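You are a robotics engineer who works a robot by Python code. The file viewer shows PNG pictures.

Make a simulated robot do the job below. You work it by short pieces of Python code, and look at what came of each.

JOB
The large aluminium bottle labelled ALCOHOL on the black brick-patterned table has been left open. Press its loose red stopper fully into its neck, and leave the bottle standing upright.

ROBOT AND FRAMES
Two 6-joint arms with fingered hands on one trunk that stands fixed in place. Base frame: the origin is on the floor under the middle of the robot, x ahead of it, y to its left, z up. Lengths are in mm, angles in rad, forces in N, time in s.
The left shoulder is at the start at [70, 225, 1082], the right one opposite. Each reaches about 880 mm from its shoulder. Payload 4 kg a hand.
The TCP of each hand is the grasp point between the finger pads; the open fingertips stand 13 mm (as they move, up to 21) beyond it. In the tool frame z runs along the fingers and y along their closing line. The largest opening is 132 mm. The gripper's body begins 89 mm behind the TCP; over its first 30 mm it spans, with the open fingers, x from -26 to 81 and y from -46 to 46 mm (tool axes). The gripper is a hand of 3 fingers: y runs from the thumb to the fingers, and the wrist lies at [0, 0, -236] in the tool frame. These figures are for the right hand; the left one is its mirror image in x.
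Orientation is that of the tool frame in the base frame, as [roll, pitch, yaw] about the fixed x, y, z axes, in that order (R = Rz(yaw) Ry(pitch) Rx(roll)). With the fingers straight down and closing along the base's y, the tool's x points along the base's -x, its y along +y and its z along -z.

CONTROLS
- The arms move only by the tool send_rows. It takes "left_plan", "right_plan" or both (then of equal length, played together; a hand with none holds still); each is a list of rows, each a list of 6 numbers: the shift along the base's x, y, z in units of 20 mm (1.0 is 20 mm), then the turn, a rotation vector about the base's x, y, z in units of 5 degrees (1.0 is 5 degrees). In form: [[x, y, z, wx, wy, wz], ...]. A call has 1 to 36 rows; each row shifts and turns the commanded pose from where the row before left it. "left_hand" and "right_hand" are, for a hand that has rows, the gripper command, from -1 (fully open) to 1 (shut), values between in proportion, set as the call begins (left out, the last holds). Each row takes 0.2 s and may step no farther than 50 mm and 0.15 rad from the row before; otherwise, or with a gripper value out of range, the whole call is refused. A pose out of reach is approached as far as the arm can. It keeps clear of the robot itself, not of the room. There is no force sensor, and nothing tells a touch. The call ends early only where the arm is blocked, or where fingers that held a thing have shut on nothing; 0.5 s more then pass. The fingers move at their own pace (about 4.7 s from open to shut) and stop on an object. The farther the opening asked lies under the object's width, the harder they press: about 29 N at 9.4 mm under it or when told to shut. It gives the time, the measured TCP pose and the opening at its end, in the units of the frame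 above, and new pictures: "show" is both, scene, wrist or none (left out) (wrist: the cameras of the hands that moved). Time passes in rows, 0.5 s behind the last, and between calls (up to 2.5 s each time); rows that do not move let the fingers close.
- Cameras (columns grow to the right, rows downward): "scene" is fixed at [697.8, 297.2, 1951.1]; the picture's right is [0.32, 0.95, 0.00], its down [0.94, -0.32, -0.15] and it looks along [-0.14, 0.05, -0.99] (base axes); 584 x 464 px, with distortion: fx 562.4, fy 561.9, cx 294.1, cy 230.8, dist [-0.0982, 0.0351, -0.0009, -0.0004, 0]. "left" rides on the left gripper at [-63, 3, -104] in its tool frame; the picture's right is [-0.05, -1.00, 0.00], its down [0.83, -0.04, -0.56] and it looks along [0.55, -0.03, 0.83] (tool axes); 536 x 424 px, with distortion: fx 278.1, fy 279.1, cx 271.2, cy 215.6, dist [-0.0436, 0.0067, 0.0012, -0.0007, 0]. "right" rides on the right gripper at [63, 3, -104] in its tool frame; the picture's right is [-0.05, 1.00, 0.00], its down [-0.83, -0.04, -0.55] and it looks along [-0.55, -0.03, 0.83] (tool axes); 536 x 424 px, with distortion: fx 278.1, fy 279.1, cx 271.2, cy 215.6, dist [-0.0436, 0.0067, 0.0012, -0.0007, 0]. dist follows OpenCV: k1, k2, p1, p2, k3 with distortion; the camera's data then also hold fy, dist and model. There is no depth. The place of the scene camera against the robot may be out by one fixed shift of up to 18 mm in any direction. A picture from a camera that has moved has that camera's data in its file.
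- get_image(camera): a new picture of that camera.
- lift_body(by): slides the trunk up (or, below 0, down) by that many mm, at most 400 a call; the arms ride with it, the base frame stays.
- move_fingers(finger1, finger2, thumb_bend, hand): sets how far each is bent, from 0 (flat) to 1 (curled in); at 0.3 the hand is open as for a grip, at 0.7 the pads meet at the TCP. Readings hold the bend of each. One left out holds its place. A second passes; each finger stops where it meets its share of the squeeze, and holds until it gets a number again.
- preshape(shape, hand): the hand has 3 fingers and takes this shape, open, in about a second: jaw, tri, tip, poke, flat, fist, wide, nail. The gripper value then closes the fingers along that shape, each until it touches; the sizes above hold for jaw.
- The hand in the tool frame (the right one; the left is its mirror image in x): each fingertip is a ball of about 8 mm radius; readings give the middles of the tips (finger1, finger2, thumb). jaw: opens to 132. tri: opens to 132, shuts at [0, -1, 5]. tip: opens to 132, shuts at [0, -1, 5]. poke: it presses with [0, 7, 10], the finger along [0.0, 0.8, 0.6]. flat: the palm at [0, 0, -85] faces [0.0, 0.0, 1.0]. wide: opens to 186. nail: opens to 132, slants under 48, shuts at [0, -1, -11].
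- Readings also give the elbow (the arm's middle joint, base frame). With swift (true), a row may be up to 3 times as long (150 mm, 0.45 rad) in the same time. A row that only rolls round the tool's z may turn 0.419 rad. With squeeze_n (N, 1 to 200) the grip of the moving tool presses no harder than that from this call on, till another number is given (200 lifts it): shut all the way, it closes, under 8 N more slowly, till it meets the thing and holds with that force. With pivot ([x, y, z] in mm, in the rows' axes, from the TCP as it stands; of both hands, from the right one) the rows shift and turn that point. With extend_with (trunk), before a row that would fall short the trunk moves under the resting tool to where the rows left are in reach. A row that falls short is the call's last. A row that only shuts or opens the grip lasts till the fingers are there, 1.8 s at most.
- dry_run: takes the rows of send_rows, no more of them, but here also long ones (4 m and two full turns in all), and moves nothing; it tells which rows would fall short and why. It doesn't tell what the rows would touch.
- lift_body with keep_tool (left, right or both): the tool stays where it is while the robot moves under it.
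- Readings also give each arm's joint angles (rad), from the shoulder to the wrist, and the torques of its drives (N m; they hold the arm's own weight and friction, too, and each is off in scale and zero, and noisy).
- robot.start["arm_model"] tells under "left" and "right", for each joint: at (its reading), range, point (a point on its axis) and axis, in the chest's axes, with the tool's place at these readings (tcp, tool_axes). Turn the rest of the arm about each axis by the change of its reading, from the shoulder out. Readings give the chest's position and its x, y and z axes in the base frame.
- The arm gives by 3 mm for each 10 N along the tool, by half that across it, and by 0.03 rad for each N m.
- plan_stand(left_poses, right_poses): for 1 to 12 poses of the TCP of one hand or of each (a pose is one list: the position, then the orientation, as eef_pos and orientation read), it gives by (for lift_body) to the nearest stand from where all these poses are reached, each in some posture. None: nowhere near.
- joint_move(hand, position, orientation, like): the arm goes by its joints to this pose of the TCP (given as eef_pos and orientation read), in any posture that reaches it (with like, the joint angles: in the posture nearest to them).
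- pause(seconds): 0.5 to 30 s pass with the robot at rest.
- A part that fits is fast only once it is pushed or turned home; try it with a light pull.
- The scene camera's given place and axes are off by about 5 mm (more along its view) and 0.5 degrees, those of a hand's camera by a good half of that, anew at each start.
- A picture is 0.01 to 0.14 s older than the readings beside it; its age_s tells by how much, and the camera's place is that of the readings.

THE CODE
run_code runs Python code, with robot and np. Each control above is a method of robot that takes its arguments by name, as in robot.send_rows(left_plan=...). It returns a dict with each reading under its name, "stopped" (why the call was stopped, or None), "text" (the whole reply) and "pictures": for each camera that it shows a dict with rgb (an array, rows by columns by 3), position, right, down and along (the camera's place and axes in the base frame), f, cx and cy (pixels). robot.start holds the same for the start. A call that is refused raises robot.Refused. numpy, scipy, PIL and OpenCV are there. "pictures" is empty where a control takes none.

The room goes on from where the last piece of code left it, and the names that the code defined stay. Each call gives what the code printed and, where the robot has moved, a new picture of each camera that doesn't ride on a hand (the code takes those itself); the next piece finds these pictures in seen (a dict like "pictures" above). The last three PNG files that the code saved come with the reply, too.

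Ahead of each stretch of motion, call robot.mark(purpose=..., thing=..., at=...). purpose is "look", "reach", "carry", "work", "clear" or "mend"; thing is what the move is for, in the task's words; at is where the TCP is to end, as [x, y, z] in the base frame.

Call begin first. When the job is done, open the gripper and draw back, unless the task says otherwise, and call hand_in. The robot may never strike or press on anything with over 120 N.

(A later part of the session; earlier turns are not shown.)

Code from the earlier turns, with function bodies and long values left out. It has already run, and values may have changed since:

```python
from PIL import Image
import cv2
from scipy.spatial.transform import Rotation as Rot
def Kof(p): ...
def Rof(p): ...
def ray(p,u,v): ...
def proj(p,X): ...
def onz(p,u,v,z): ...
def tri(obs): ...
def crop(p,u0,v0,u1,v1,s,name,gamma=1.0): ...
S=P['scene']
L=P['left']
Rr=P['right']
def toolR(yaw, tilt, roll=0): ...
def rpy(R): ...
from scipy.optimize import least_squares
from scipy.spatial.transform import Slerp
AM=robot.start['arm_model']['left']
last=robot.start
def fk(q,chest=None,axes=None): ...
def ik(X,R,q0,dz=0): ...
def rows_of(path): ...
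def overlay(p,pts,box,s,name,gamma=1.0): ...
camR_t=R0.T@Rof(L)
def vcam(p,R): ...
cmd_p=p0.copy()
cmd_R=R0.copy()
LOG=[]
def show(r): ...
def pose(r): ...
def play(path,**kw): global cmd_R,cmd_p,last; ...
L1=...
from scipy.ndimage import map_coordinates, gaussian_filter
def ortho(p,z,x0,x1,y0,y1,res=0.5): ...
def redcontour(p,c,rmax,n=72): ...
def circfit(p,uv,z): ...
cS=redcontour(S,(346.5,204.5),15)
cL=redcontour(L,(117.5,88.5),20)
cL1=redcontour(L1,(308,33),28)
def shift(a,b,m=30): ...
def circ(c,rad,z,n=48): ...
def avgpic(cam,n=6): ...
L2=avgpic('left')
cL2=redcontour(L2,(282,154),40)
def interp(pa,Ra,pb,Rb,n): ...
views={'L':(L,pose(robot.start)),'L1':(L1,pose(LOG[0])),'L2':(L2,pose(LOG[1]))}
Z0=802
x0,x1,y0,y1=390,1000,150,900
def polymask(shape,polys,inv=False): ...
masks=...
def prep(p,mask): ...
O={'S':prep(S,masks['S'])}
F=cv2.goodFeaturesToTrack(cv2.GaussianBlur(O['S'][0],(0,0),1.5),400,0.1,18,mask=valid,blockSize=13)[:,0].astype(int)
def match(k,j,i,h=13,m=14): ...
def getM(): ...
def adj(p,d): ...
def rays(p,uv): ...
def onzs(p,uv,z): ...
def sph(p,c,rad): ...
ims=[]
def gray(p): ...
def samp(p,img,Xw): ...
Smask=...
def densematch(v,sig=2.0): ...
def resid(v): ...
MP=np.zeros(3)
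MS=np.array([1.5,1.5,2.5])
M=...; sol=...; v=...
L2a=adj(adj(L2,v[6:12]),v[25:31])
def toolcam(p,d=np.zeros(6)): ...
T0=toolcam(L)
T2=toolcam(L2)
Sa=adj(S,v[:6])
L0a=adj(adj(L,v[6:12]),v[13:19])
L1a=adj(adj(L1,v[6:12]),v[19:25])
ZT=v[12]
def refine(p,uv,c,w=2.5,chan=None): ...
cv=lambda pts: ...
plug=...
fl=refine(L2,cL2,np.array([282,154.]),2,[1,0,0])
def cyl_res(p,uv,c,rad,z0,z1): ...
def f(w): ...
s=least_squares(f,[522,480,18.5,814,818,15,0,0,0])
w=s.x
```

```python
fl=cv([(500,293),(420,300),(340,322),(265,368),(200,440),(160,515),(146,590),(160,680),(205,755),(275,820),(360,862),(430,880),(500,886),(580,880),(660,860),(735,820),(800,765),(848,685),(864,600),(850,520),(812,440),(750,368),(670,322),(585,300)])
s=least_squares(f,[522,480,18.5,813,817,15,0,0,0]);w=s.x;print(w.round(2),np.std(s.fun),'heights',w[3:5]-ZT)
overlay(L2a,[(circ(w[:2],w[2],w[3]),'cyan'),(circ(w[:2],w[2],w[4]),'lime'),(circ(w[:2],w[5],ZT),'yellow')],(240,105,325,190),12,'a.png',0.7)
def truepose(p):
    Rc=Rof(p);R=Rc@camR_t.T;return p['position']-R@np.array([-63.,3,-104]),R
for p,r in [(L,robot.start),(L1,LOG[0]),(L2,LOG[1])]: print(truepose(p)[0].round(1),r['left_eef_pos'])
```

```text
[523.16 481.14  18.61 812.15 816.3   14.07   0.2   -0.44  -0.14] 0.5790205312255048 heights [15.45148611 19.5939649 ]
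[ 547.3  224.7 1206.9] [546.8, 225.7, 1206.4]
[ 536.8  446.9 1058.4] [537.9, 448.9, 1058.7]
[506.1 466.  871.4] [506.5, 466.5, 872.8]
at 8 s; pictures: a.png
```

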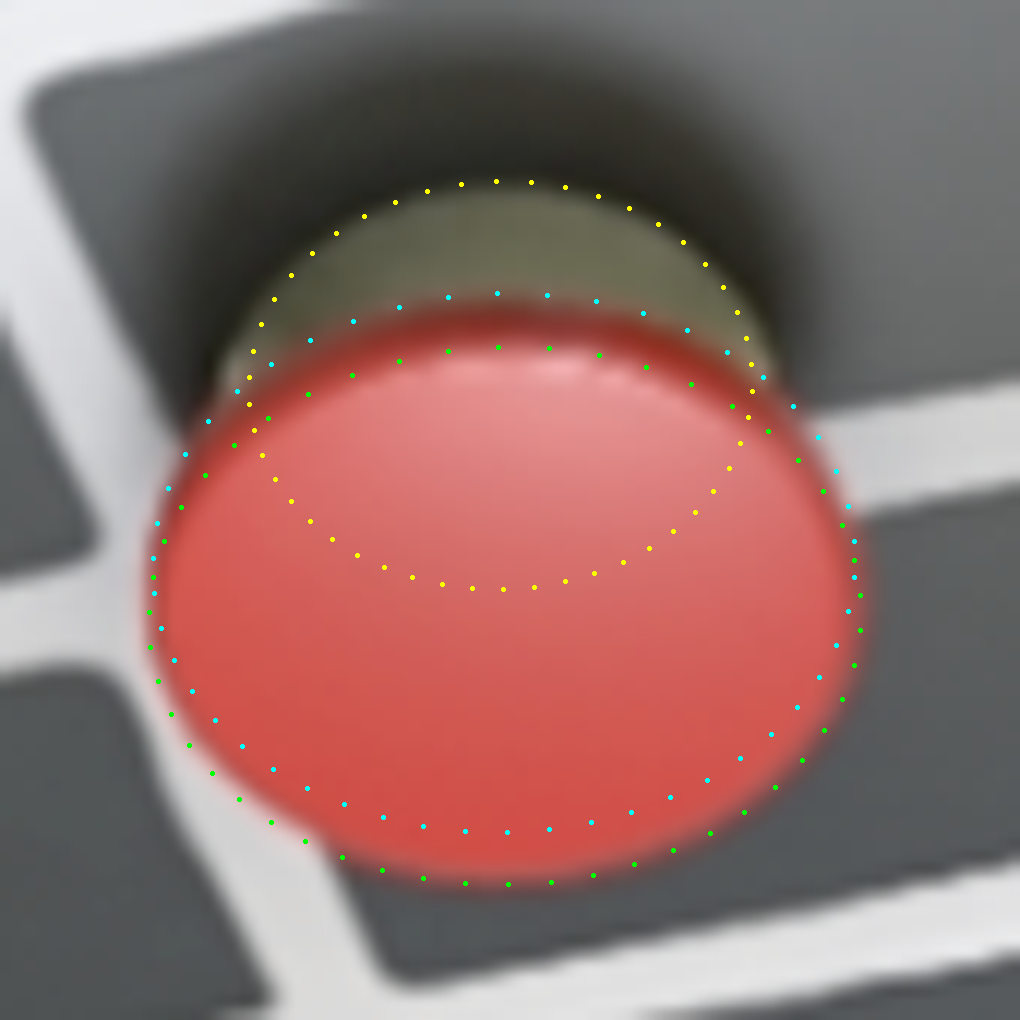

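```python
C=np.array([w[0],w[1],(w[3]+w[4])/2]);FR=w[2];FT=w[4]-w[3]
Rg=toolR(25,13,180);g_t=np.array([0,0.5,4.6])
pg=C-Rg@g_t+np.array([-0.2,1.8,0.8]);print(pg)
pa=cmd_p.copy();n=7;path=[]
for i in range(1,n+1):
    s=i/n;a=1-(1-s)**2.2;b=1-(1-s)**1.5
    path.append((pa+(pg-pa)*np.array([a,a,b]),toolR(25,21-7.6*a,180)))
t=robot.dry_run(left_plan=rows_of([(cmd_p,cmd_R)]+path))['text'];print(t)
if 'every row' in t:
    robot.mark(purpose='reach',thing='red stopper',at=[float(x) for x in pg.round()])
    r=play(path,left_hand=0.24)
    L3=avgpic('left');crop(L3,150,110,400,290,4,'a.png',0.7)
    L3a=adj(L3,v[6:12]);print(truepose(L3)[0])
    overlay(L3a,[(circ(w[:2],w[2],w[3]),'cyan'),(circ(w[:2],w[2],w[4]),'lime'),(circ(w[:2],w[5],ZT),'yellow')],(210,120,330,240),9,'b.png',0.7)
```

```text
[521.80931114 482.96077218 819.50689936]
every row is in reach
left fingertips at the last pose, as now bent (base frame): [[530.0, 437.0, 812.0], [551.0, 447.0, 818.0], [502.0, 523.0, 816.0]]
stopped None
time 9.9
left_eef_pos [521.4, 481.5, 820.1]
left_orientation [3.138, -0.228, 0.439]
left_opening 49.5
left_bend [0.55, 0.55, 0.55]
left_fingertips [[-11.8, 33.3, 4.9], [11.6, 33.0, 4.5], [0.4, -34.2, 3.4]]
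left_joint angles [2.646, 0.965, 0.0, 1.782, -1.274, -0.771, -0.791]
left_joint torques [7.58, -11.98, -0.91, -2.97, -0.12, 0.29, 0.04]
chest position [20.2, 0.2, 1081.5]
err [-0.4 -1.5  0.6] [-0.32  0.22  0.11]
[521.59988681 480.20557223 819.75845027]
at 10 s; pictures: scene, a.png, b.png
```

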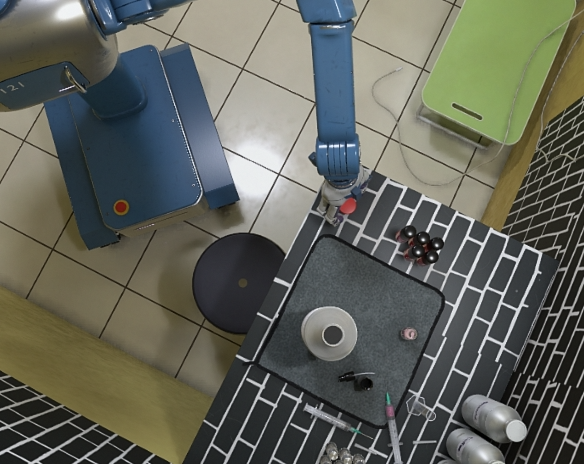

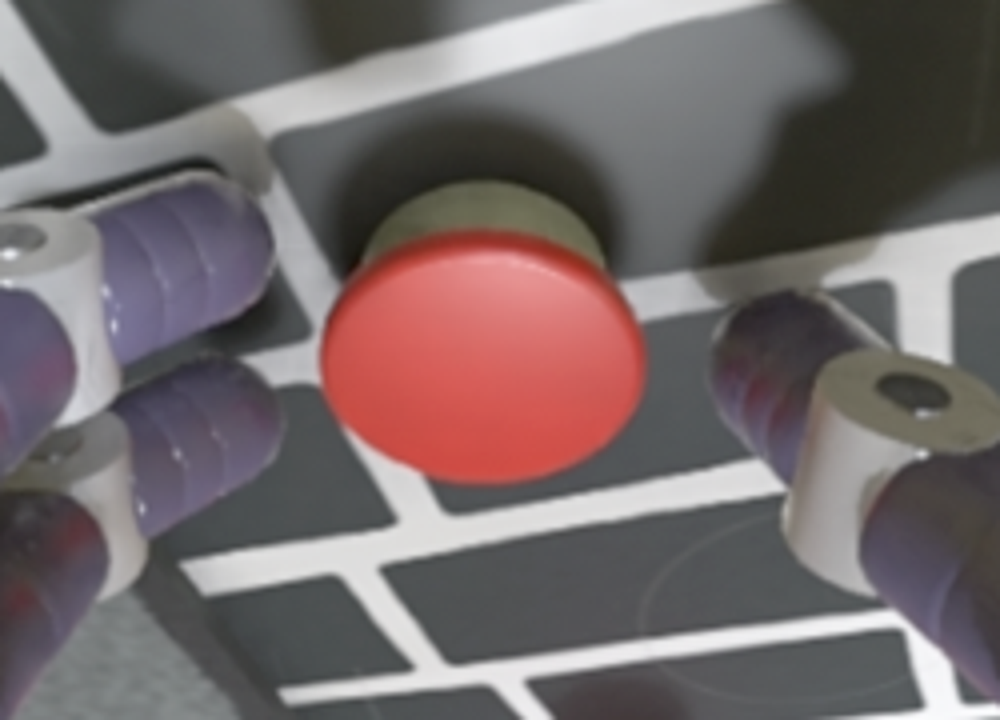

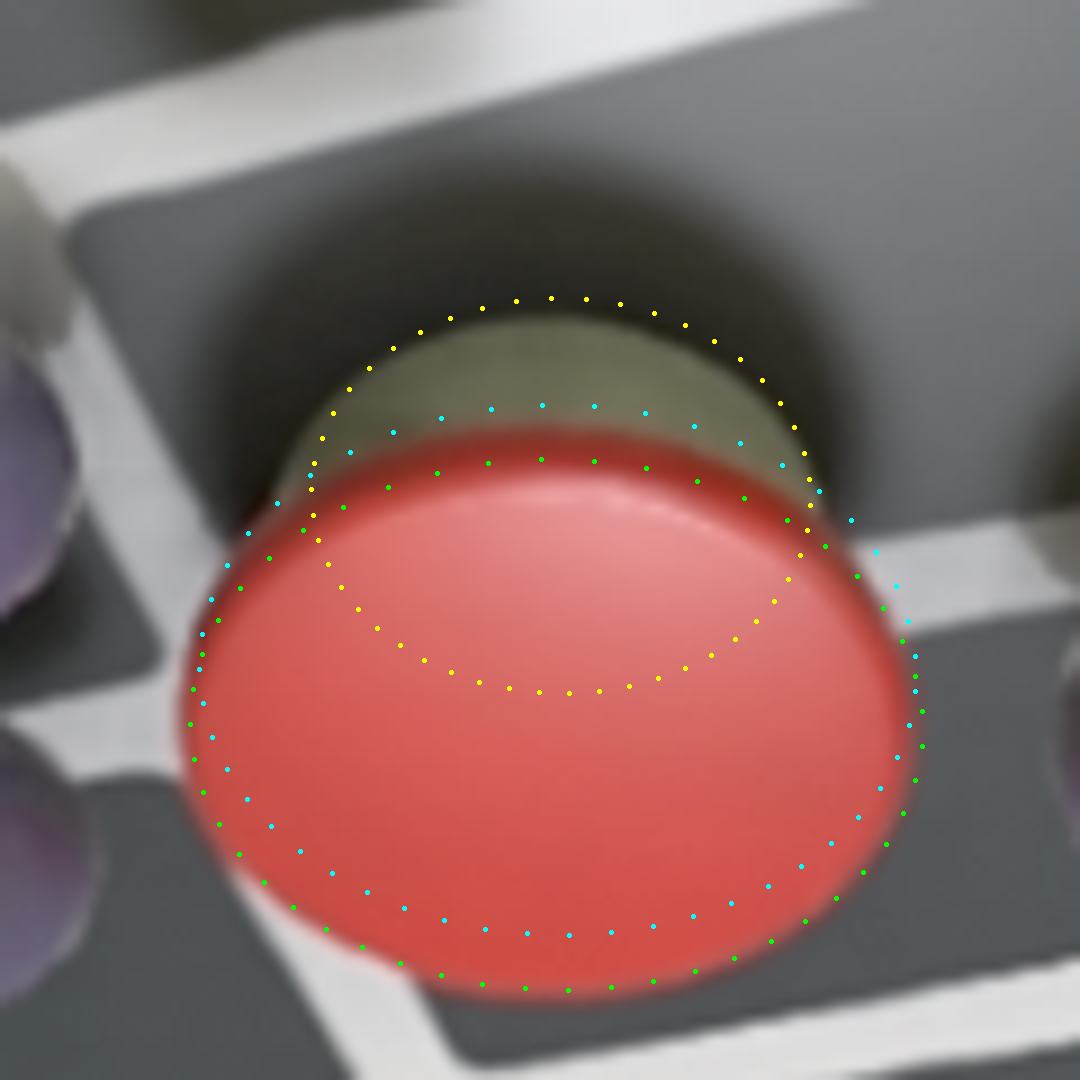

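```python
def px(pts,u0,v0,s): return np.array(pts)/s+[u0-.5,v0-.5]
fl3=px([(545,422),(440,432),(350,463),(270,515),(205,600),(180,705),(200,805),(260,890),(340,950),(440,988),(555,1000),(670,985),(770,942),(850,880),(900,805),(916,720),(897,630),(840,540),(760,475),(660,435)],210,120,9)
pl3=px([(545,314),(460,325),(390,358),(630,324),(710,362)],210,120,9)
def f3(u): return np.r_[cyl_res(L3a,fl3,u[:2],FR,u[2]-u[3]/2,u[2]+u[3]/2)]
s=least_squares(f3,[*C,4]);print(s.x,np.std(s.fun));C3=s.x[:3]
X,R=truepose(L3);print('flange in tool',R.T@(C3-X))
tp=X+np.array(last['left_fingertips'])@R.T
H=Rot.from_euler('z',25,degrees=True).as_matrix()
print('tips rel flange (heading frame)\n',(tp-C3)@H)
sil=[px(a,150,110,4) for a in ([(195,171),(225,176),(250,195),(268,222),(275,255),(262,290),(240,313)],[(205,352),(235,358),(260,376),(280,400),(286,430),(272,460),(250,478)],[(820,291),(790,289),(755,297),(725,322),(709,360),(711,395),(725,422)])]
for sl,c in zip(sil,tp):
    d=rays(L3a,sl);d/=np.linalg.norm(d,axis=1)[:,None];D=np.linalg.norm(c-L3a['position'])
    g=lambda u:np.r_[np.linalg.norm(np.cross(u[:3]-L3a['position'],d),axis=1)-u[3],np.linalg.norm(u[:3]-L3a['position'])-D,(u[3]-8)*.3]
    s=least_squares(g,[*c,8]);print(((s.x[:3]-C3)@H).round(1),s.x[3].round(2),(R.T@(s.x[:3]-c)).round(1))
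overlay(L3a,[(sph(L3a,c,8),'lime') for c in tp],(150,110,400,290),4,'a.png',0.7)
S3=adj(avgpic('scene'),v[:6])
overlay(S3,[(sph(S3,c,8)[::3],'lime') for c in tp]+[(circ(C,FR,C[2],24),'cyan')],(310,170,380,240),12,'b.png',0.7)
```

```text
[523.77350069 480.87402254 814.69643168   3.64337466] 0.13908222531064993
flange in tool [1.05910323 0.30278277 5.43894091]
tips rel flange (heading frame)
 [[-12.53563675 -33.05001438  -2.24002209]
 [ 10.17795284 -32.64950274   3.39402071]
 [ -1.22166417  34.5049865    1.71672914]]
[-13.1 -31.9  -3. ] 8.28 [-0.7 -1.2  0.6]
[  9.1 -31.9   2. ] 8.17 [-1.3 -0.8  1.1]
[-2.5 35.5  0.9] 9.46 [-1.5 -1.   0.5]
at 10 s; pictures: a.png, b.png
```

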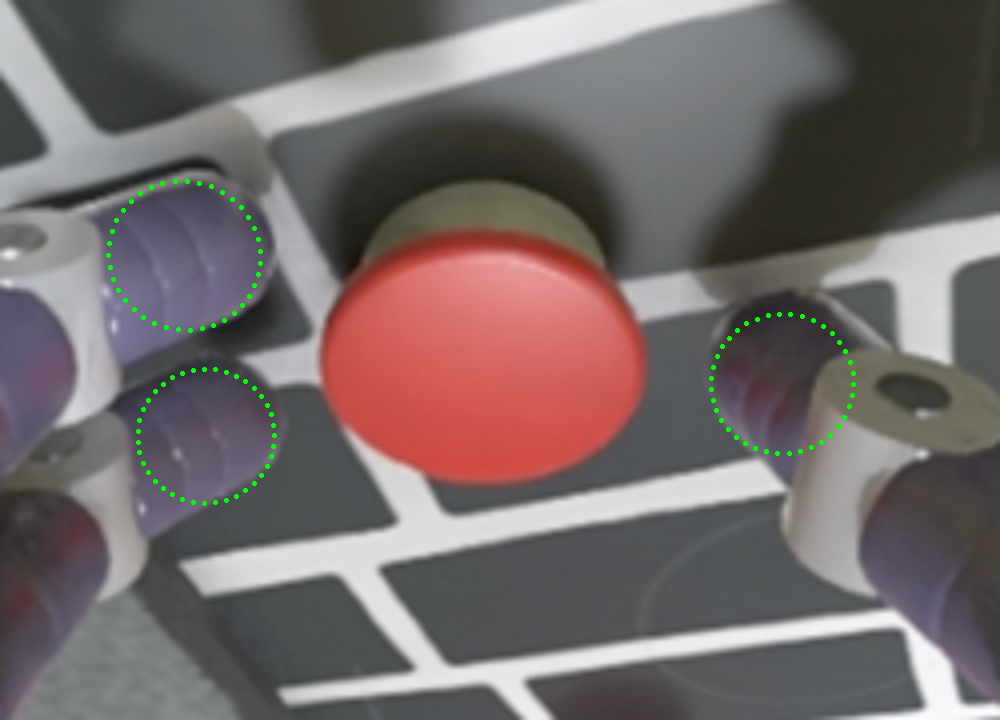

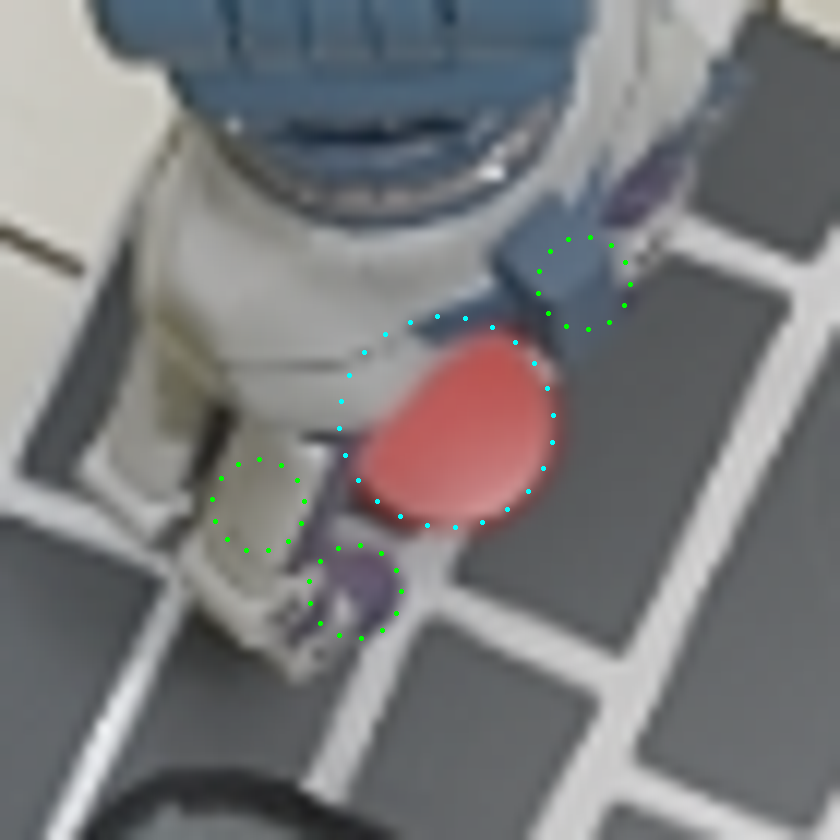

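```python
pg2=cmd_p+H@np.array([1.5,-0.4,-0.4])
r=play([(pg2,cmd_R)]*4,left_hand=1,squeeze_n=10)
L4=avgpic('left');crop(L4,150,110,400,290,4,'a.png',0.7)
print(r['text'])
```

```text
stopped None
time 11.2
left_eef_pos [521.3, 480.7, 819.4]
left_orientation [-3.139, -0.224, 0.437]
left_opening 30.5
left_bend [0.61, 0.61, 0.61]
left_fingertips [[-12.3, 22.4, 5.3], [12.1, 23.0, 5.3], [0.3, -25.0, 3.3]]
left_joint angles [2.637, 0.953, 0.0, 1.777, -1.264, -0.766, -0.796]
left_joint torques [7.41, -11.45, -0.93, -2.99, -0.13, 0.25, 0.04]
chest position [20.1, 0.3, 1081.5]
err [-2.  -2.5  0.3] [-0.11  0.57  0.07]
time: 11.2
left_eef_pos: [521.3, 480.7, 819.4]
left_orientation: [-3.139, -0.224, 0.437]
left_opening: 30.5
left_shape: jaw
left_bend: [0.61, 0.61, 0.61]
left_fingertips: [[-12.3, 22.4, 5.3], [12.1, 23.0, 5.3], [0.3, -25.0, 3.3]]
left_joint angles: [2.637, 0.953, 0.0, 1.777, -1.264, -0.766, -0.796]
left_joint torques: [7.41, -11.45, -0.93, -2.99, -0.13, 0.25, 0.04]
left_elbow: [186.9, 489.2, 1230.9]
right_eef_pos: [548.9, -225.5, 1242.8]
right_orientation: [3.141, -0.005, -3.141]
right_opening: 132.1
right_shape: jaw
right_bend: [0.3, 0.3, 0.3]
right_fingertips: [[12.7, 74.0, 4.8], [-12.1, 74.4, 4.3], [0.0, -74.7, 4.1]]
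right_joint angles: [2.723, 0.0, 0.0, 0.841, 0.0, -1.866, -1.571]
right_joint torques: [11.59, 0.19, -0.1, -5.75, -0.06, 0.04, -0.05]
right_elbow: [230.0, -222.3, 1362.6]
left joints allow a turn about the tool's z of: [2.094, -3.84]
trunk travel left (down, up): [-615.0, 225.0]
chest position: [20.1, 0.3, 1081.5]
chest axes: [[0.9998, 0.0, -0.0191], [0.0, 1.0, 0.0], [0.0191, 0.0, 0.9998]]
at 11 s; pictures: scene, a.png
```

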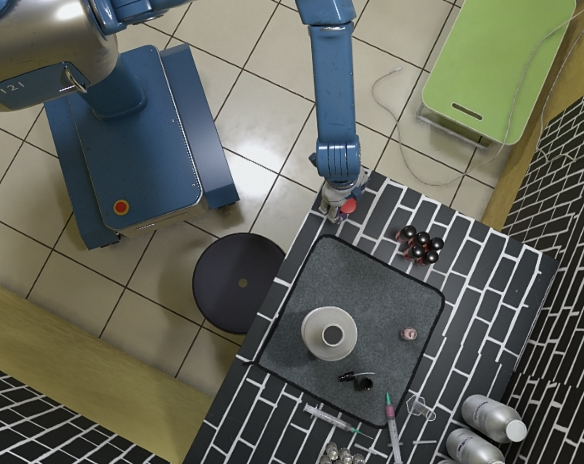

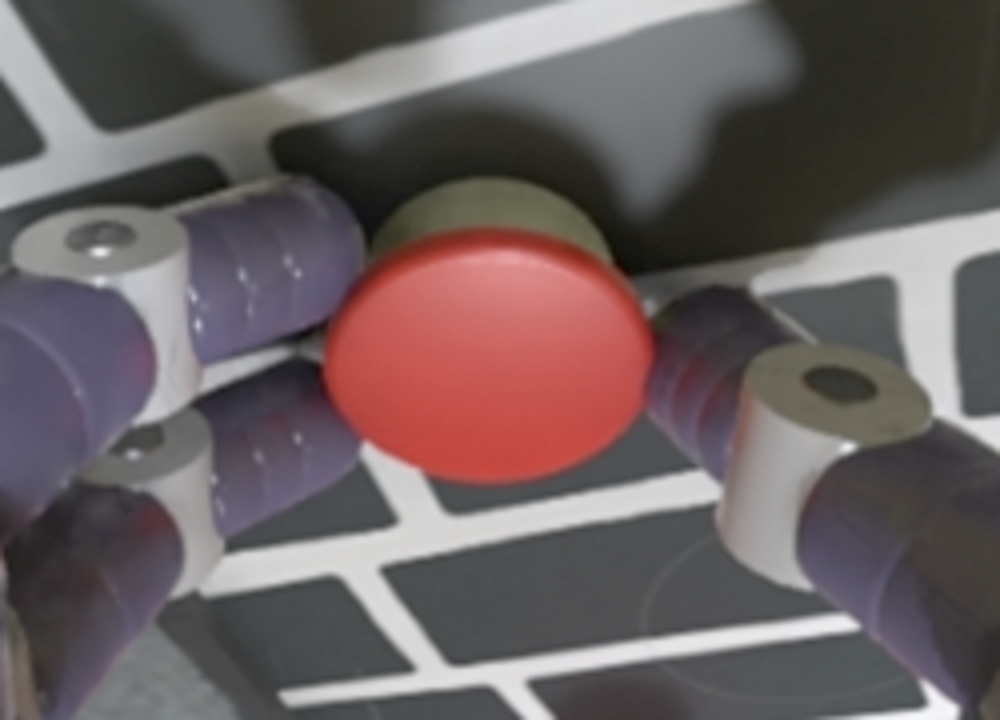

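```python
a=onz(Rr,184,2,0);b=onz(Rr,335,147,0);print(a,b,onz(S,2,287,0),onz(S,205,408,0))
d=(b-a)[:2];d/=np.linalg.norm(d);nrm=np.array([-d[1],d[0]])
for nm,p in [('tcp',[549,-225]),('thumb',[549,-309]),('cam',[486,-221])]: print(nm,(np.array(p)-a[:2])@nrm)
crop(L4,0,0,536,424,2,'a.png',0.7)
```

```text
[ 358.09721912 -556.78428433    0.        ] [984.82464403  74.12447361   0.        ] [ 270.73242347 -651.20259478    0.        ] [892.37830209 -88.4110503    0.        ]
tcp 98.38890767643412
thumb 39.18974566116515
cam 145.90350588299415
at 11 s; pictures: a.png
```

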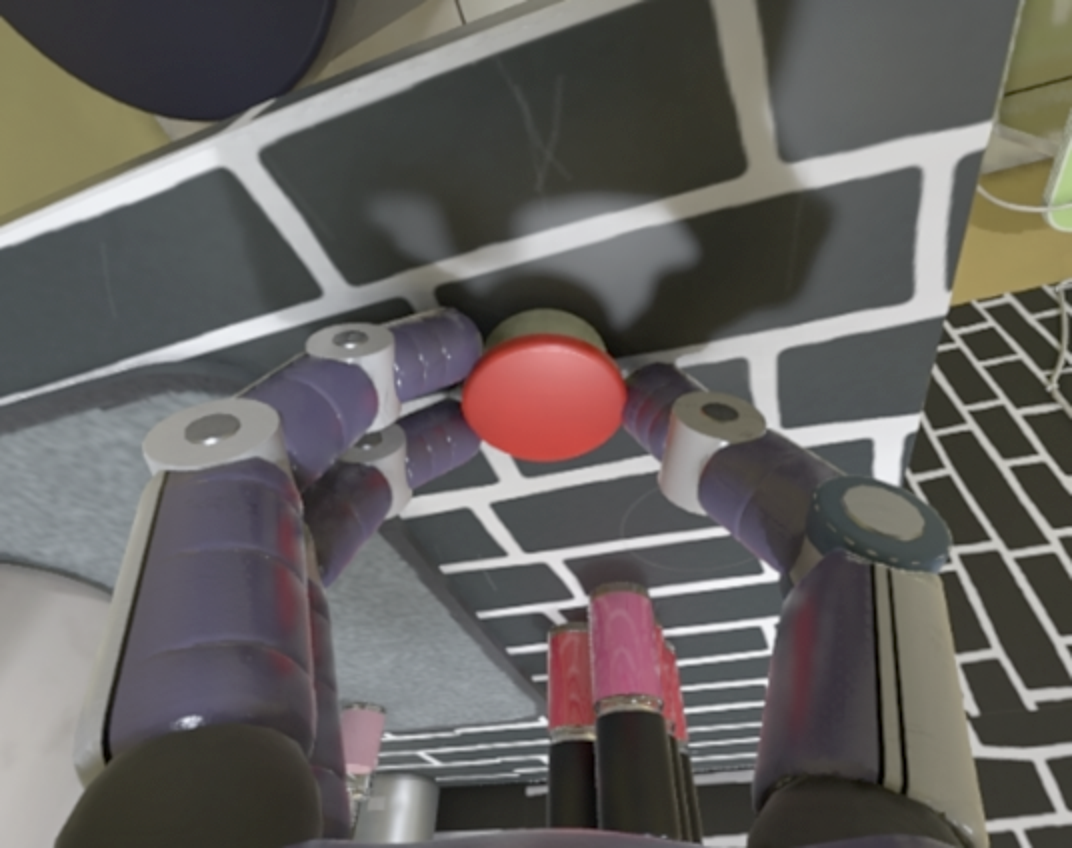

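```python
robot.mark(purpose='carry',thing='red stopper',at=[750,352,1050])
pb4=pose(last)[0]
r=robot.lift_body(by=200,keep_tool='right');show(r);print(r['right_eef_pos'],r['trunk travel left (down, up)'],r['chest axes']);last=r;LOG.append(r)
L5=avgpic('left');crop(L5,0,0,536,424,2,'a.png',0.7);print(truepose(L5)[0])
```

```text
stopped the held thing left the tool; the commanded pose is now the measured one
time 14.2
left_eef_pos [522.9, 481.5, 985.6]
left_orientation [-3.139, -0.224, 0.437]
left_opening 14.5
left_bend [0.7, 0.7, 0.67]
left_fingertips [[-11.7, 10.6, 3.0], [12.4, 9.9, 2.7], [0.6, -9.1, 1.3]]
left_joint angles [2.658, 0.972, 0.0, 1.789, -1.288, -0.785, -0.785]
left_joint torques [7.48, -12.38, -0.88, -2.72, -0.1, 0.39, 0.03]
chest position [24.9, 0.3, 1244.2]
[549.1, -225.0, 1239.3] [-779.0, 61.0] [[0.9998, 0.0, -0.0198], [0.0, 1.0, -0.0002], [0.0198, 0.0002, 0.9998]]
[522.88206727 479.19399749 985.79566281]
at 15 s; pictures: scene, a.png
```

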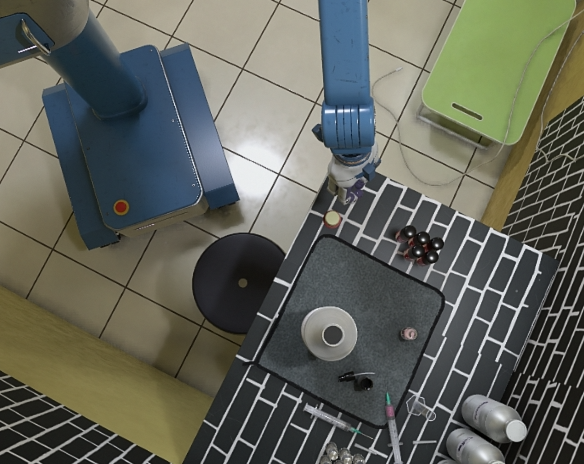

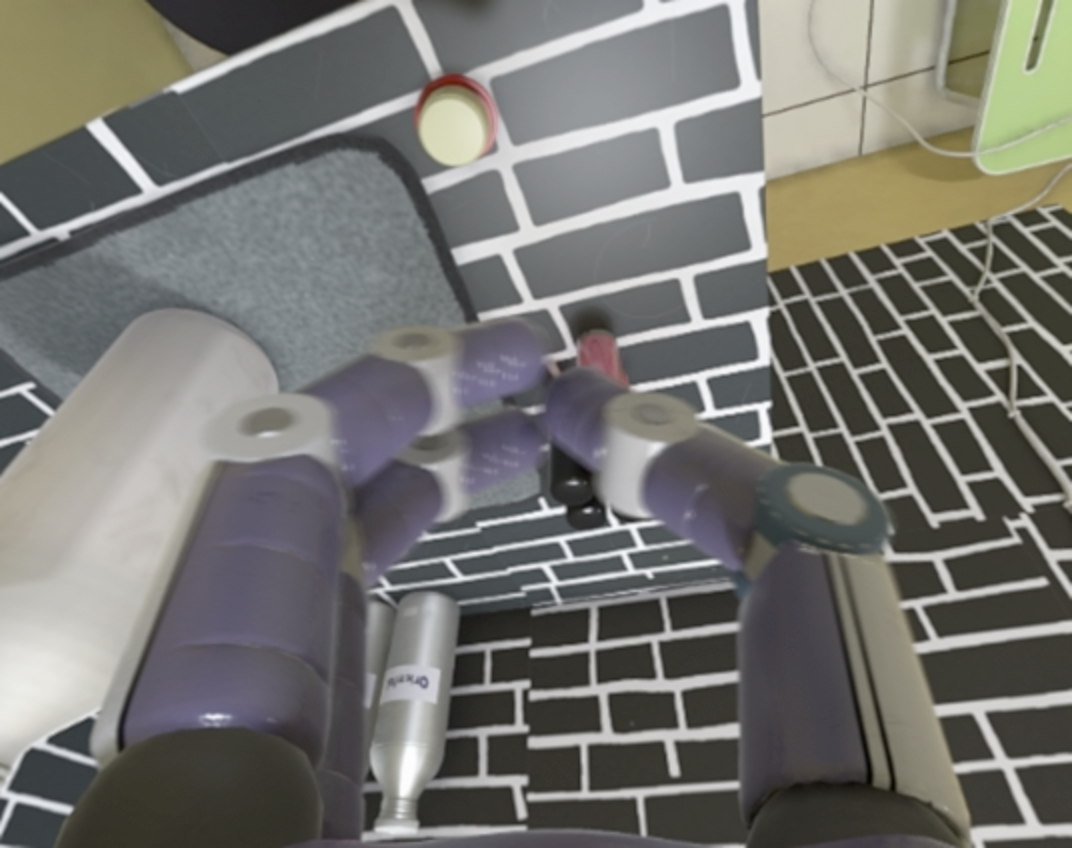

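```python
L5=avgpic('left');L5a=adj(L5,v[6:12]);S5=adj(avgpic('scene'),v[:6])
crop(L5,195,25,265,95,12,'a.png',0.7)
print('scene',onz(S5,332.5,218.5,ZT+19.5),'left',onz(L5a,227,62.5,ZT+19.5))
for u,vv in [(338,154),(300,231),(240,350),(400,184),(480,221)]: print(onz(S5,u,vv,ZT).round(1))
print('mat',[onz(S5,u,vv,ZT+2).round() for u,vv in [(325,235),(444,294),(385,427),(256,360)]])
print('polish',[onz(S5,u,vv,ZT).round() for u,vv in [(403,236),(411,254)]])
overlay(L5a,[(circ((753,352),47,z),'red') for z in (800,950,1000)]+[(circ((753,352),19,z),'lime') for z in (1040,1060,1080)],(0,0,536,424),2,'b.png',0.7)
TILT=Rot.from_euler('y',0.0188).as_matrix()
def fk2(q,dz):
    p,R,pts,ax=fk(q,np.array(robot.start['chest position'])+[0,0,dz],robot.start['chest axes'])
    return TILT@p,TILT@R,pts@TILT.T,ax@TILT.T
def ik2(X,R,q0,dz):
    idx=[0,1,3,4,5,6]
    def f(u):
        q=np.zeros(7);q[idx]=u;p,Rq,_,_=fk2(q,dz)
        return np.r_[p-X,200*Rot.from_matrix(Rq@R.T).as_rotvec()]
    rg=np.array(AM['range'])[idx]
    s=least_squares(f,np.clip(np.array(q0)[idx],rg[:,0]+1e-4,rg[:,1]-1e-4),bounds=(rg[:,0],rg[:,1]))
    q=np.zeros(7);q[idx]=s.x;return q,np.linalg.norm(s.fun)
DZ=164
print(fk2(last['left_joint angles'],DZ)[0],last['left_eef_pos'])
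for yaw in [-10,0,15,25,35,45,60]:
    q=np.array(last['left_joint angles']);print('yaw',yaw)
    for p,R in interp(*pose(last),[537,437,814],toolR(yaw,-8,180),6): q,e=ik2(p,R,q,DZ)
    for i,s in enumerate(np.linspace(0,1,13)):
        q,e=ik2(np.array([537,437,814])+s*np.array([15,55,8]),toolR(yaw,-8+82*s,180),q,DZ)
        if i%3==0: print('  ',round(-8+82*s),q.round(2),round(e,1))
```

```text
scene [541.45373623 443.16851413 816.20207156] left [536.33812072 441.86167671 816.20207156]
[410.4 503.6 796.7]
[541.9 372.5 796.7]
[734.5 177.7 796.7]
[514.7 606.9 796.7]
[644.7 741.6 796.7]
mat [array([567., 419., 799.]), array([763., 612., 799.]), array([975., 405., 799.]), array([764., 202., 799.])]
polish [array([621., 574., 797.]), array([663., 576., 797.])]
[521.50734158 481.91460071 987.28076782] [522.9, 481.5, 985.6]
yaw -10
   -8 [ 1.87  0.47  0.    1.24 -0.32 -0.72 -1.94] 0.0
   12 [ 2.02  0.7   0.    1.54 -0.46 -0.25 -1.98] 0.0
   33 [ 2.05  0.94  0.    1.66 -1.07  0.16 -1.6 ] 0.0
   54 [ 1.88  1.02  0.    1.62 -1.19  0.67 -1.57] 0.0
   74 [ 1.51  0.86  0.    1.41 -1.07  1.29 -1.44] 0.0
yaw 0
   -8 [ 1.87  0.48  0.    1.23 -0.28 -0.74 -1.81] 0.0
   12 [ 2.03  0.69  0.    1.56 -0.65 -0.23 -1.6 ] 0.0
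   33 [ 2.12  0.91  0.    1.73 -2.86 -0.15  0.38] 21.5
   54 [ 2.8   2.17  0.    1.72 -2.48 -0.38 -1.24] 0.0
   74 [ 2.79  2.32  0.    1.53 -2.55  0.12 -1.34] 0.0
yaw 15
   -8 [ 1.86  0.5   0.    1.21 -0.23 -0.75 -1.6 ] 0.0
   12 [ 2.03  0.65  0.    1.58 -0.93 -0.23 -1.04] 0.0
   33 [ 2.06  0.78  0.    1.77 -2.86 -0.35  0.75] 13.7
   54 [ 1.89  0.52  0.    1.82 -2.86 -0.84  1.12] 65.4
   74 [ 1.48  0.33  0.    1.62 -2.86 -1.49  1.56] 75.5
yaw 25
   -8 [ 1.86  0.51  0.    1.21 -0.2  -0.75 -1.46] 0.0
   12 [ 2.02  0.63  0.    1.59 -1.05 -0.24 -0.73] 0.0
   33 [ 2.02  0.71  0.    1.79 -2.86 -0.46  0.98] 3.1
   54 [ 1.83  0.49  0.    1.82 -2.86 -0.96  1.3 ] 40.2
   74 [ 1.51  0.36  0.    1.64 -2.86 -1.46  1.58] 44.3
yaw 35
   -8 [ 1.86  0.52  0.    1.21 -0.18 -0.75 -1.32] 0.0
   12 [ 2.02  0.6   0.    1.58 -1.11 -0.27 -0.47] 0.0
   33 [ 2.    0.63  0.    1.79 -2.71 -0.52  1.08] 0.0
   54 [ 1.81  0.49  0.    1.82 -2.86 -1.    1.41] 13.9
   74 [ 1.55  0.38  0.    1.67 -2.86 -1.43  1.61] 13.4
yaw 45
   -8 [ 1.87  0.54  0.    1.22 -0.16 -0.73 -1.17] 0.0
   12 [ 2.01  0.57  0.    1.57 -1.11 -0.3  -0.27] 0.0
   33 [ 1.98  0.54  0.    1.77 -2.5  -0.54  1.13] 0.0
   54 [ 1.81  0.44  0.    1.8  -2.73 -1.    1.48] 0.0
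   74 [ 1.56  0.33  0.    1.65 -2.7  -1.39  1.63] 0.0
yaw 60
   -8 [ 1.88  0.56  0.    1.24 -0.13 -0.71 -0.95] 0.0
   12 [ 1.99  0.53  0.    1.54 -1.05 -0.36 -0.04] 0.0
   33 [ 1.94  0.42  0.    1.7  -2.12 -0.55  1.11] 0.0
   54 [ 1.79  0.29  0.    1.7  -2.32 -0.93  1.47] 0.0
   74 [ 1.56  0.19  0.    1.54 -2.29 -1.28  1.57] 0.0
at 15 s; pictures: a.png, b.png
```

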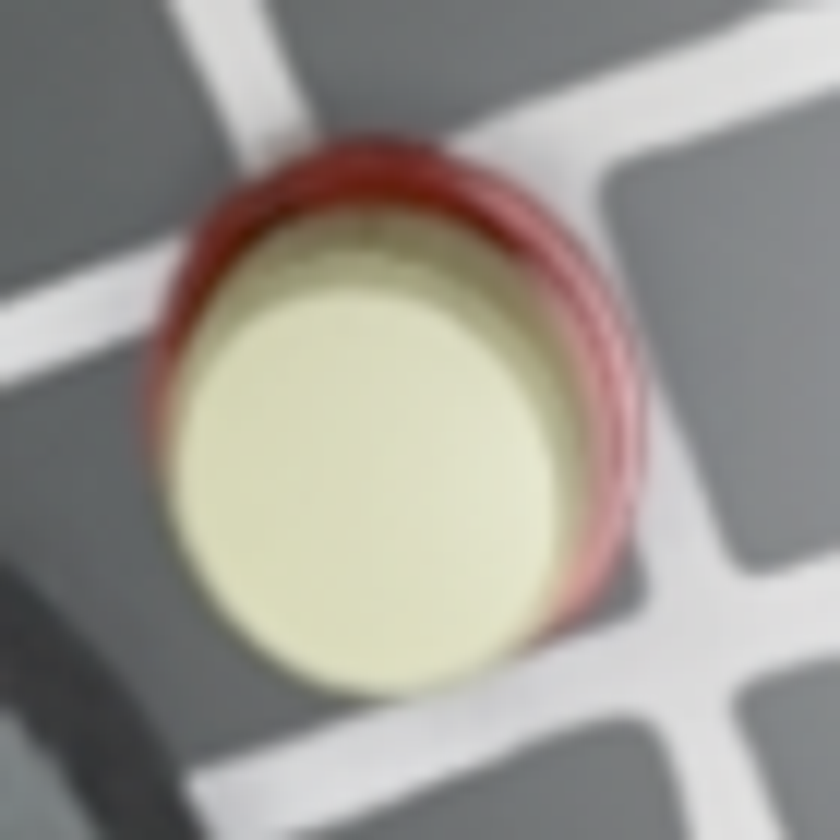

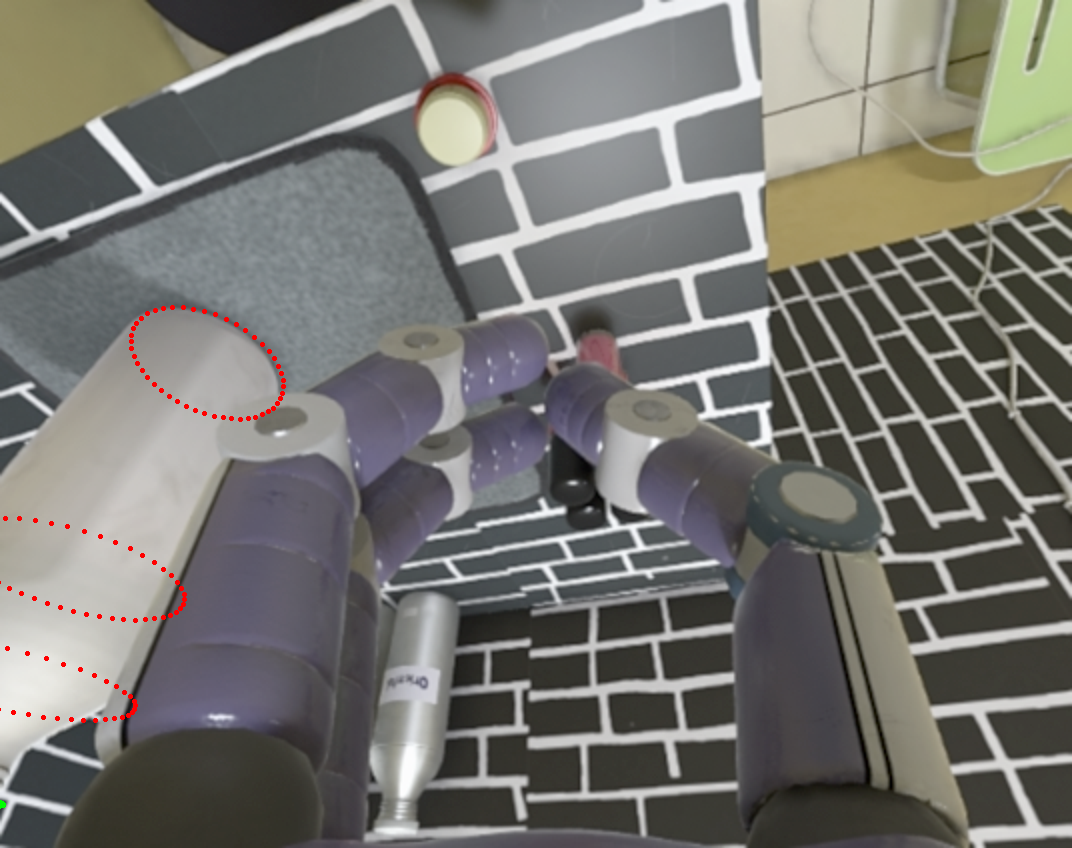

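```python
e5=px([(350,288),(270,303),(205,360),(175,440),(180,530),(220,615),(300,675),(395,695),(480,670),(535,605),(558,520),(543,430),(495,355),(425,305)],195,25,12)
print(circfit(L5a,e5,ZT+19.6),truepose(L5)[0])
overlay(S5,[(circ(circfit(L5a,e5,ZT+19.6)[:2],14,ZT+19.6,24),'cyan')],(310,195,360,245),12,'b.png',0.7)
o=[ortho(p,ZT,520,620,470,560) for p in (S5,L5a)];print(shift(*o))
C5=circfit(L5a,e5,ZT+19.6)[:2]
cmd_p,cmd_R=truepose(L5)
g_t=np.array([-1.1,-0.5,5.2]);YAW=52
Rp=toolR(YAW,-3,180);pp=np.r_[C5,ZT+11.2]-Rp@g_t
pa=cmd_p.copy();pb=pp+[0,0,24];n=8;sl=Slerp([0,1],Rot.from_matrix([cmd_R,Rp]));path=[]
for i in range(1,n+1):
    s=1-(1-i/n)**1.4;path.append((pa+(pb-pa)*s,sl(s).as_matrix()))
def go(path,**kw):
    t=robot.dry_run(left_plan=rows_of([(cmd_p,cmd_R)]+path))['text'];print(t)
    assert 'every row' in t
    return play(path,**kw)
robot.mark(purpose='mend',thing='red stopper',at=[float(x) for x in pp.round()])
r=go(path,left_hand=0.27)
L6=avgpic('left');L6a=adj(L6,v[6:12]);print(truepose(L6)[0],cmd_p)
overlay(L6a,[(circ(C5,14,ZT+19.6,24),'cyan'),(circ(C5,FR,ZT+4,24),'lime')],(215,100,335,220),9,'a.png',0.7)
```

```text
[539.90736895 441.36784667  28.0093759    0.09876933] [522.95439457 479.56792292 985.56025796]
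(np.float64(0.0), np.float64(1.5), 0.95)
every row is in reach
left fingertips at the last pose, as now bent (base frame): [[539.0, 429.0, 836.0], [553.0, 449.0, 834.0], [533.0, 449.0, 836.0]]
stopped None
time 17.6
left_eef_pos [539.1, 443.6, 839.8]
left_orientation [3.138, 0.047, 0.902]
left_opening 47.7
left_bend [0.56, 0.56, 0.55]
left_fingertips [[-12.5, 31.7, 4.9], [12.3, 32.4, 4.1], [0.0, -33.3, 4.0]]
left_joint angles [1.998, 0.578, 0.0, 1.372, -0.347, -0.621, -0.911]
left_joint torques [11.01, -5.36, -0.97, -3.83, 0.0, -0.06, 0.0]
chest position [23.4, 0.7, 1246.4]
err [-2.   1.5  2.8] [ 0.11 -0.35 -0.31]
[539.56986076 440.9159735  839.88418114] [541.14522424 442.14009456 837.03737559]
at 18 s; pictures: scene, b.png, a.png
```

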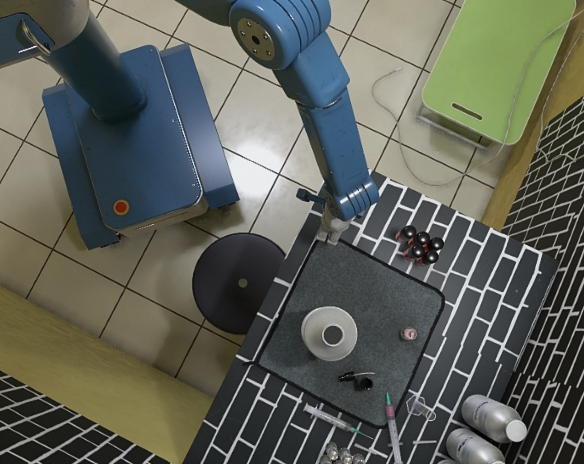

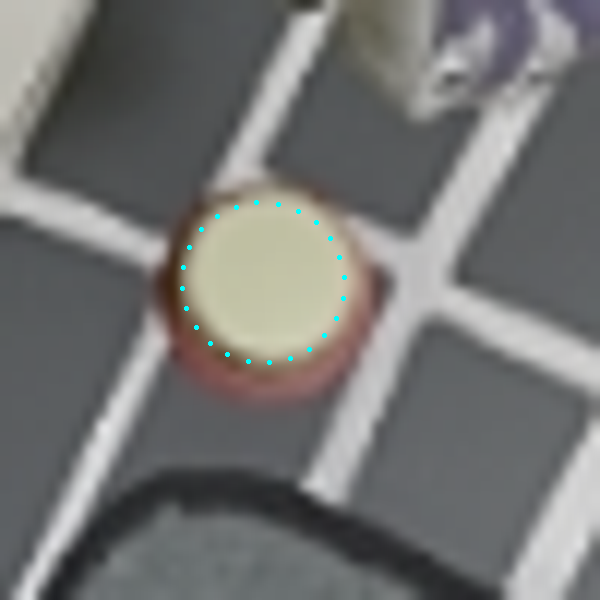

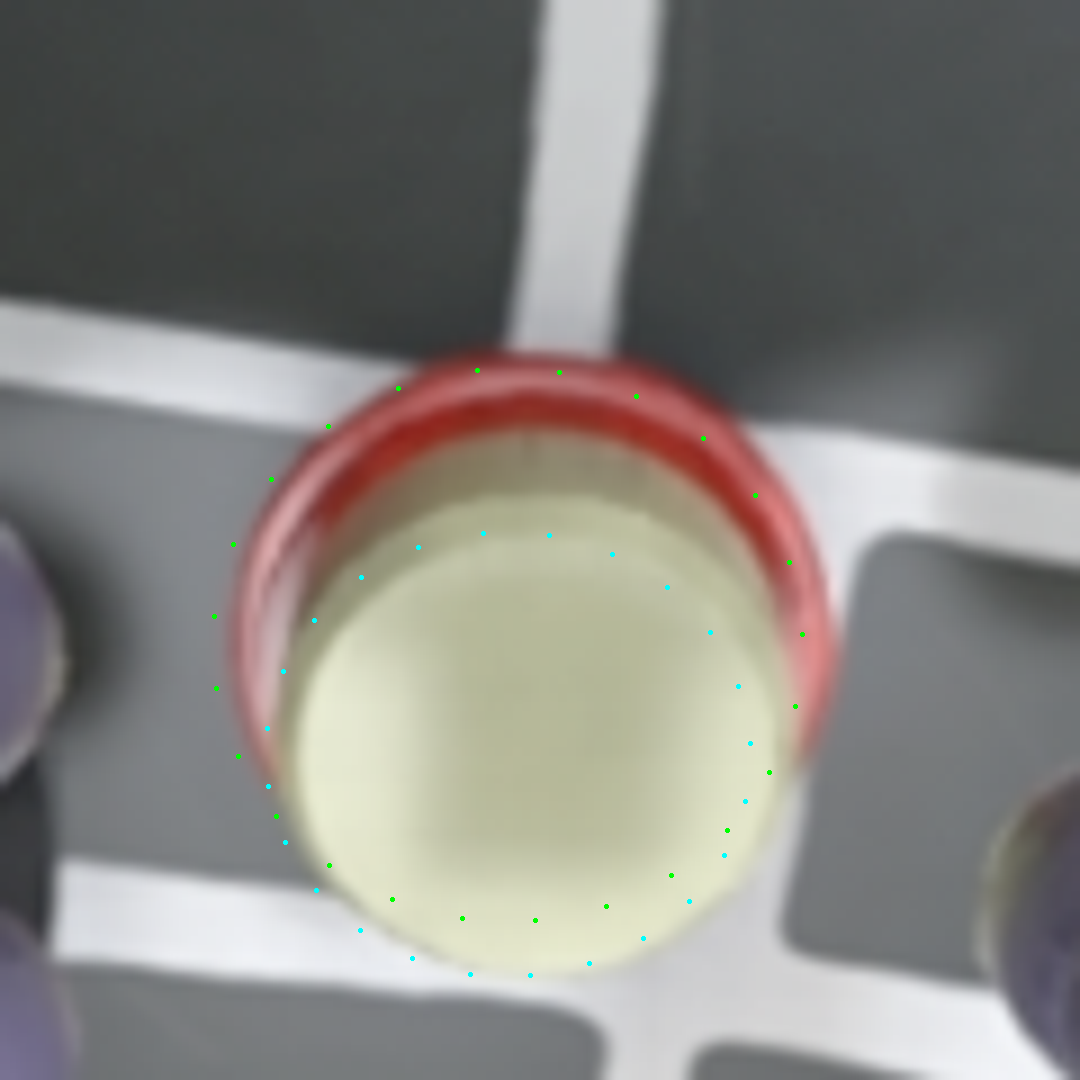

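```python
e6=px([(540,537),(440,555),(360,612),(312,690),(298,770),(320,860),(385,930),(470,970),(550,977),(640,957),(720,900),(770,820),(776,740),(750,655),(690,585),(615,547)],215,100,9)
fl6=px([(540,352),(440,365),(350,412),(275,490),(235,580),(232,680),(640,368),(725,418),(795,500),(832,590),(836,680)],215,100,9)
for z in [18.5,19.6,20.7]: print(z,circfit(L6a,e6,ZT+z),circfit(L6a,fl6,ZT+z-17.5))
C6=circfit(L6a,e6,ZT+19.6)[:2]
X,R=truepose(L6);want=np.r_[C6,ZT+12]-R@g_t;d=want-X;print(d)
pa=cmd_p.copy()
r=go([(pa+d*s,cmd_R) for s in (.4,.75,.95,1)])
L7=avgpic('left');L7a=adj(L7,v[6:12]);print(truepose(L7)[0],want)
overlay(L7a,[(circ(C6,14,ZT+19.6,24),'cyan'),(circ(C6,FR,ZT+2,24),'lime')],(150,110,400,290),4,'a.png',0.7)
```

```text
18.5 [538.91790702 442.94086616  28.0646509    0.08882818] [539.09596551 442.96495758  39.11007241   0.11091456]
19.6 [538.63407444 442.52020345  27.83300452   0.08809499] [538.84377888 442.59294633  38.82472673   0.11010533]
20.7 [538.35024186 442.09954074  27.60135814   0.0873618 ] [538.59159224 442.22093507  38.53938104   0.1092961 ]
[  0.28582931   2.35851637 -26.04025123]
every row is in reach
left fingertips at the last pose, as now bent (base frame): [[559.0, 417.0, 809.0], [573.0, 436.0, 808.0], [515.0, 466.0, 809.0]]
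stopped None
time 18.9
left_eef_pos [540.6, 444.2, 815.6]
left_orientation [3.133, 0.046, 0.904]
left_opening 48.0
left_bend [0.56, 0.56, 0.55]
left_fingertips [[-12.5, 31.7, 4.9], [11.0, 31.0, 4.7], [0.0, -33.3, 4.0]]
left_joint angles [1.918, 0.562, 0.0, 1.312, -0.269, -0.595, -0.976]
left_joint torques [10.1, -3.64, -0.9, -2.62, -0.18, 0.07, 0.01]
chest position [22.9, 0.4, 1246.5]
err [-0.8 -0.3  4.6] [-0.02 -0.61 -0.18]
[541.41741018 445.5505166  814.72126174] [539.85569007 443.27448987 813.8439299 ]
at 19 s; pictures: scene, a.png
```

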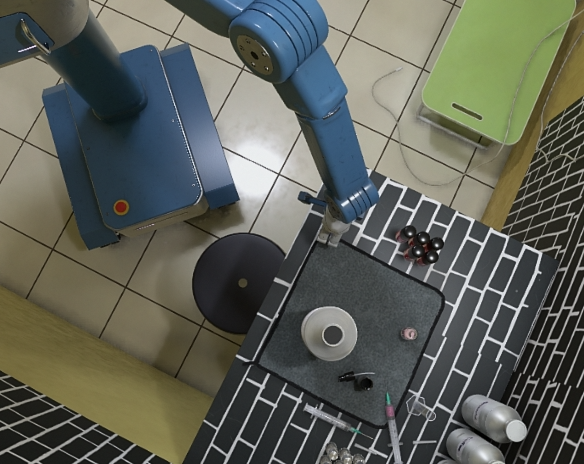

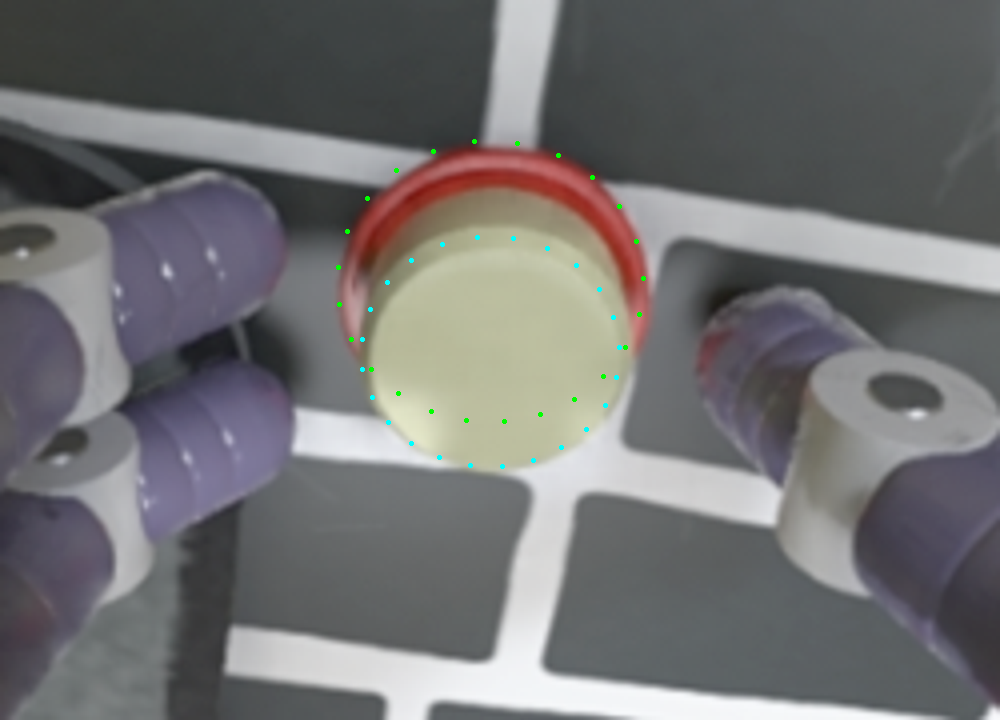

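```python
r=go([(cmd_p.copy(),cmd_R)]*3,left_hand=1,squeeze_n=6)
L8=avgpic('left');L8a=adj(L8,v[6:12]);print(truepose(L8)[0])
crop(L8,150,110,400,290,4,'a.png',0.7)
```

```text
every row is in reach
left fingertips at the last pose, as now bent (base frame): [[559.0, 417.0, 809.0], [573.0, 436.0, 808.0], [515.0, 466.0, 809.0]]
stopped None
time 20.6
left_eef_pos [540.4, 444.3, 815.6]
left_orientation [3.137, 0.049, 0.903]
left_opening 28.0
left_bend [0.62, 0.62, 0.62]
left_fingertips [[-12.5, 21.7, 4.2], [11.8, 20.7, 4.1], [-0.1, -21.5, 4.3]]
left_joint angles [1.918, 0.562, 0.0, 1.311, -0.267, -0.6, -0.976]
left_joint torques [9.7, -4.61, -0.88, -3.1, -0.06, -0.13, 0.02]
chest position [23.4, -0.1, 1246.1]
err [-1.  -0.2  4.6] [-0.01 -0.33 -0.25]
[541.01458855 445.09479903 814.8324233 ]
at 21 s; pictures: scene, a.png
```

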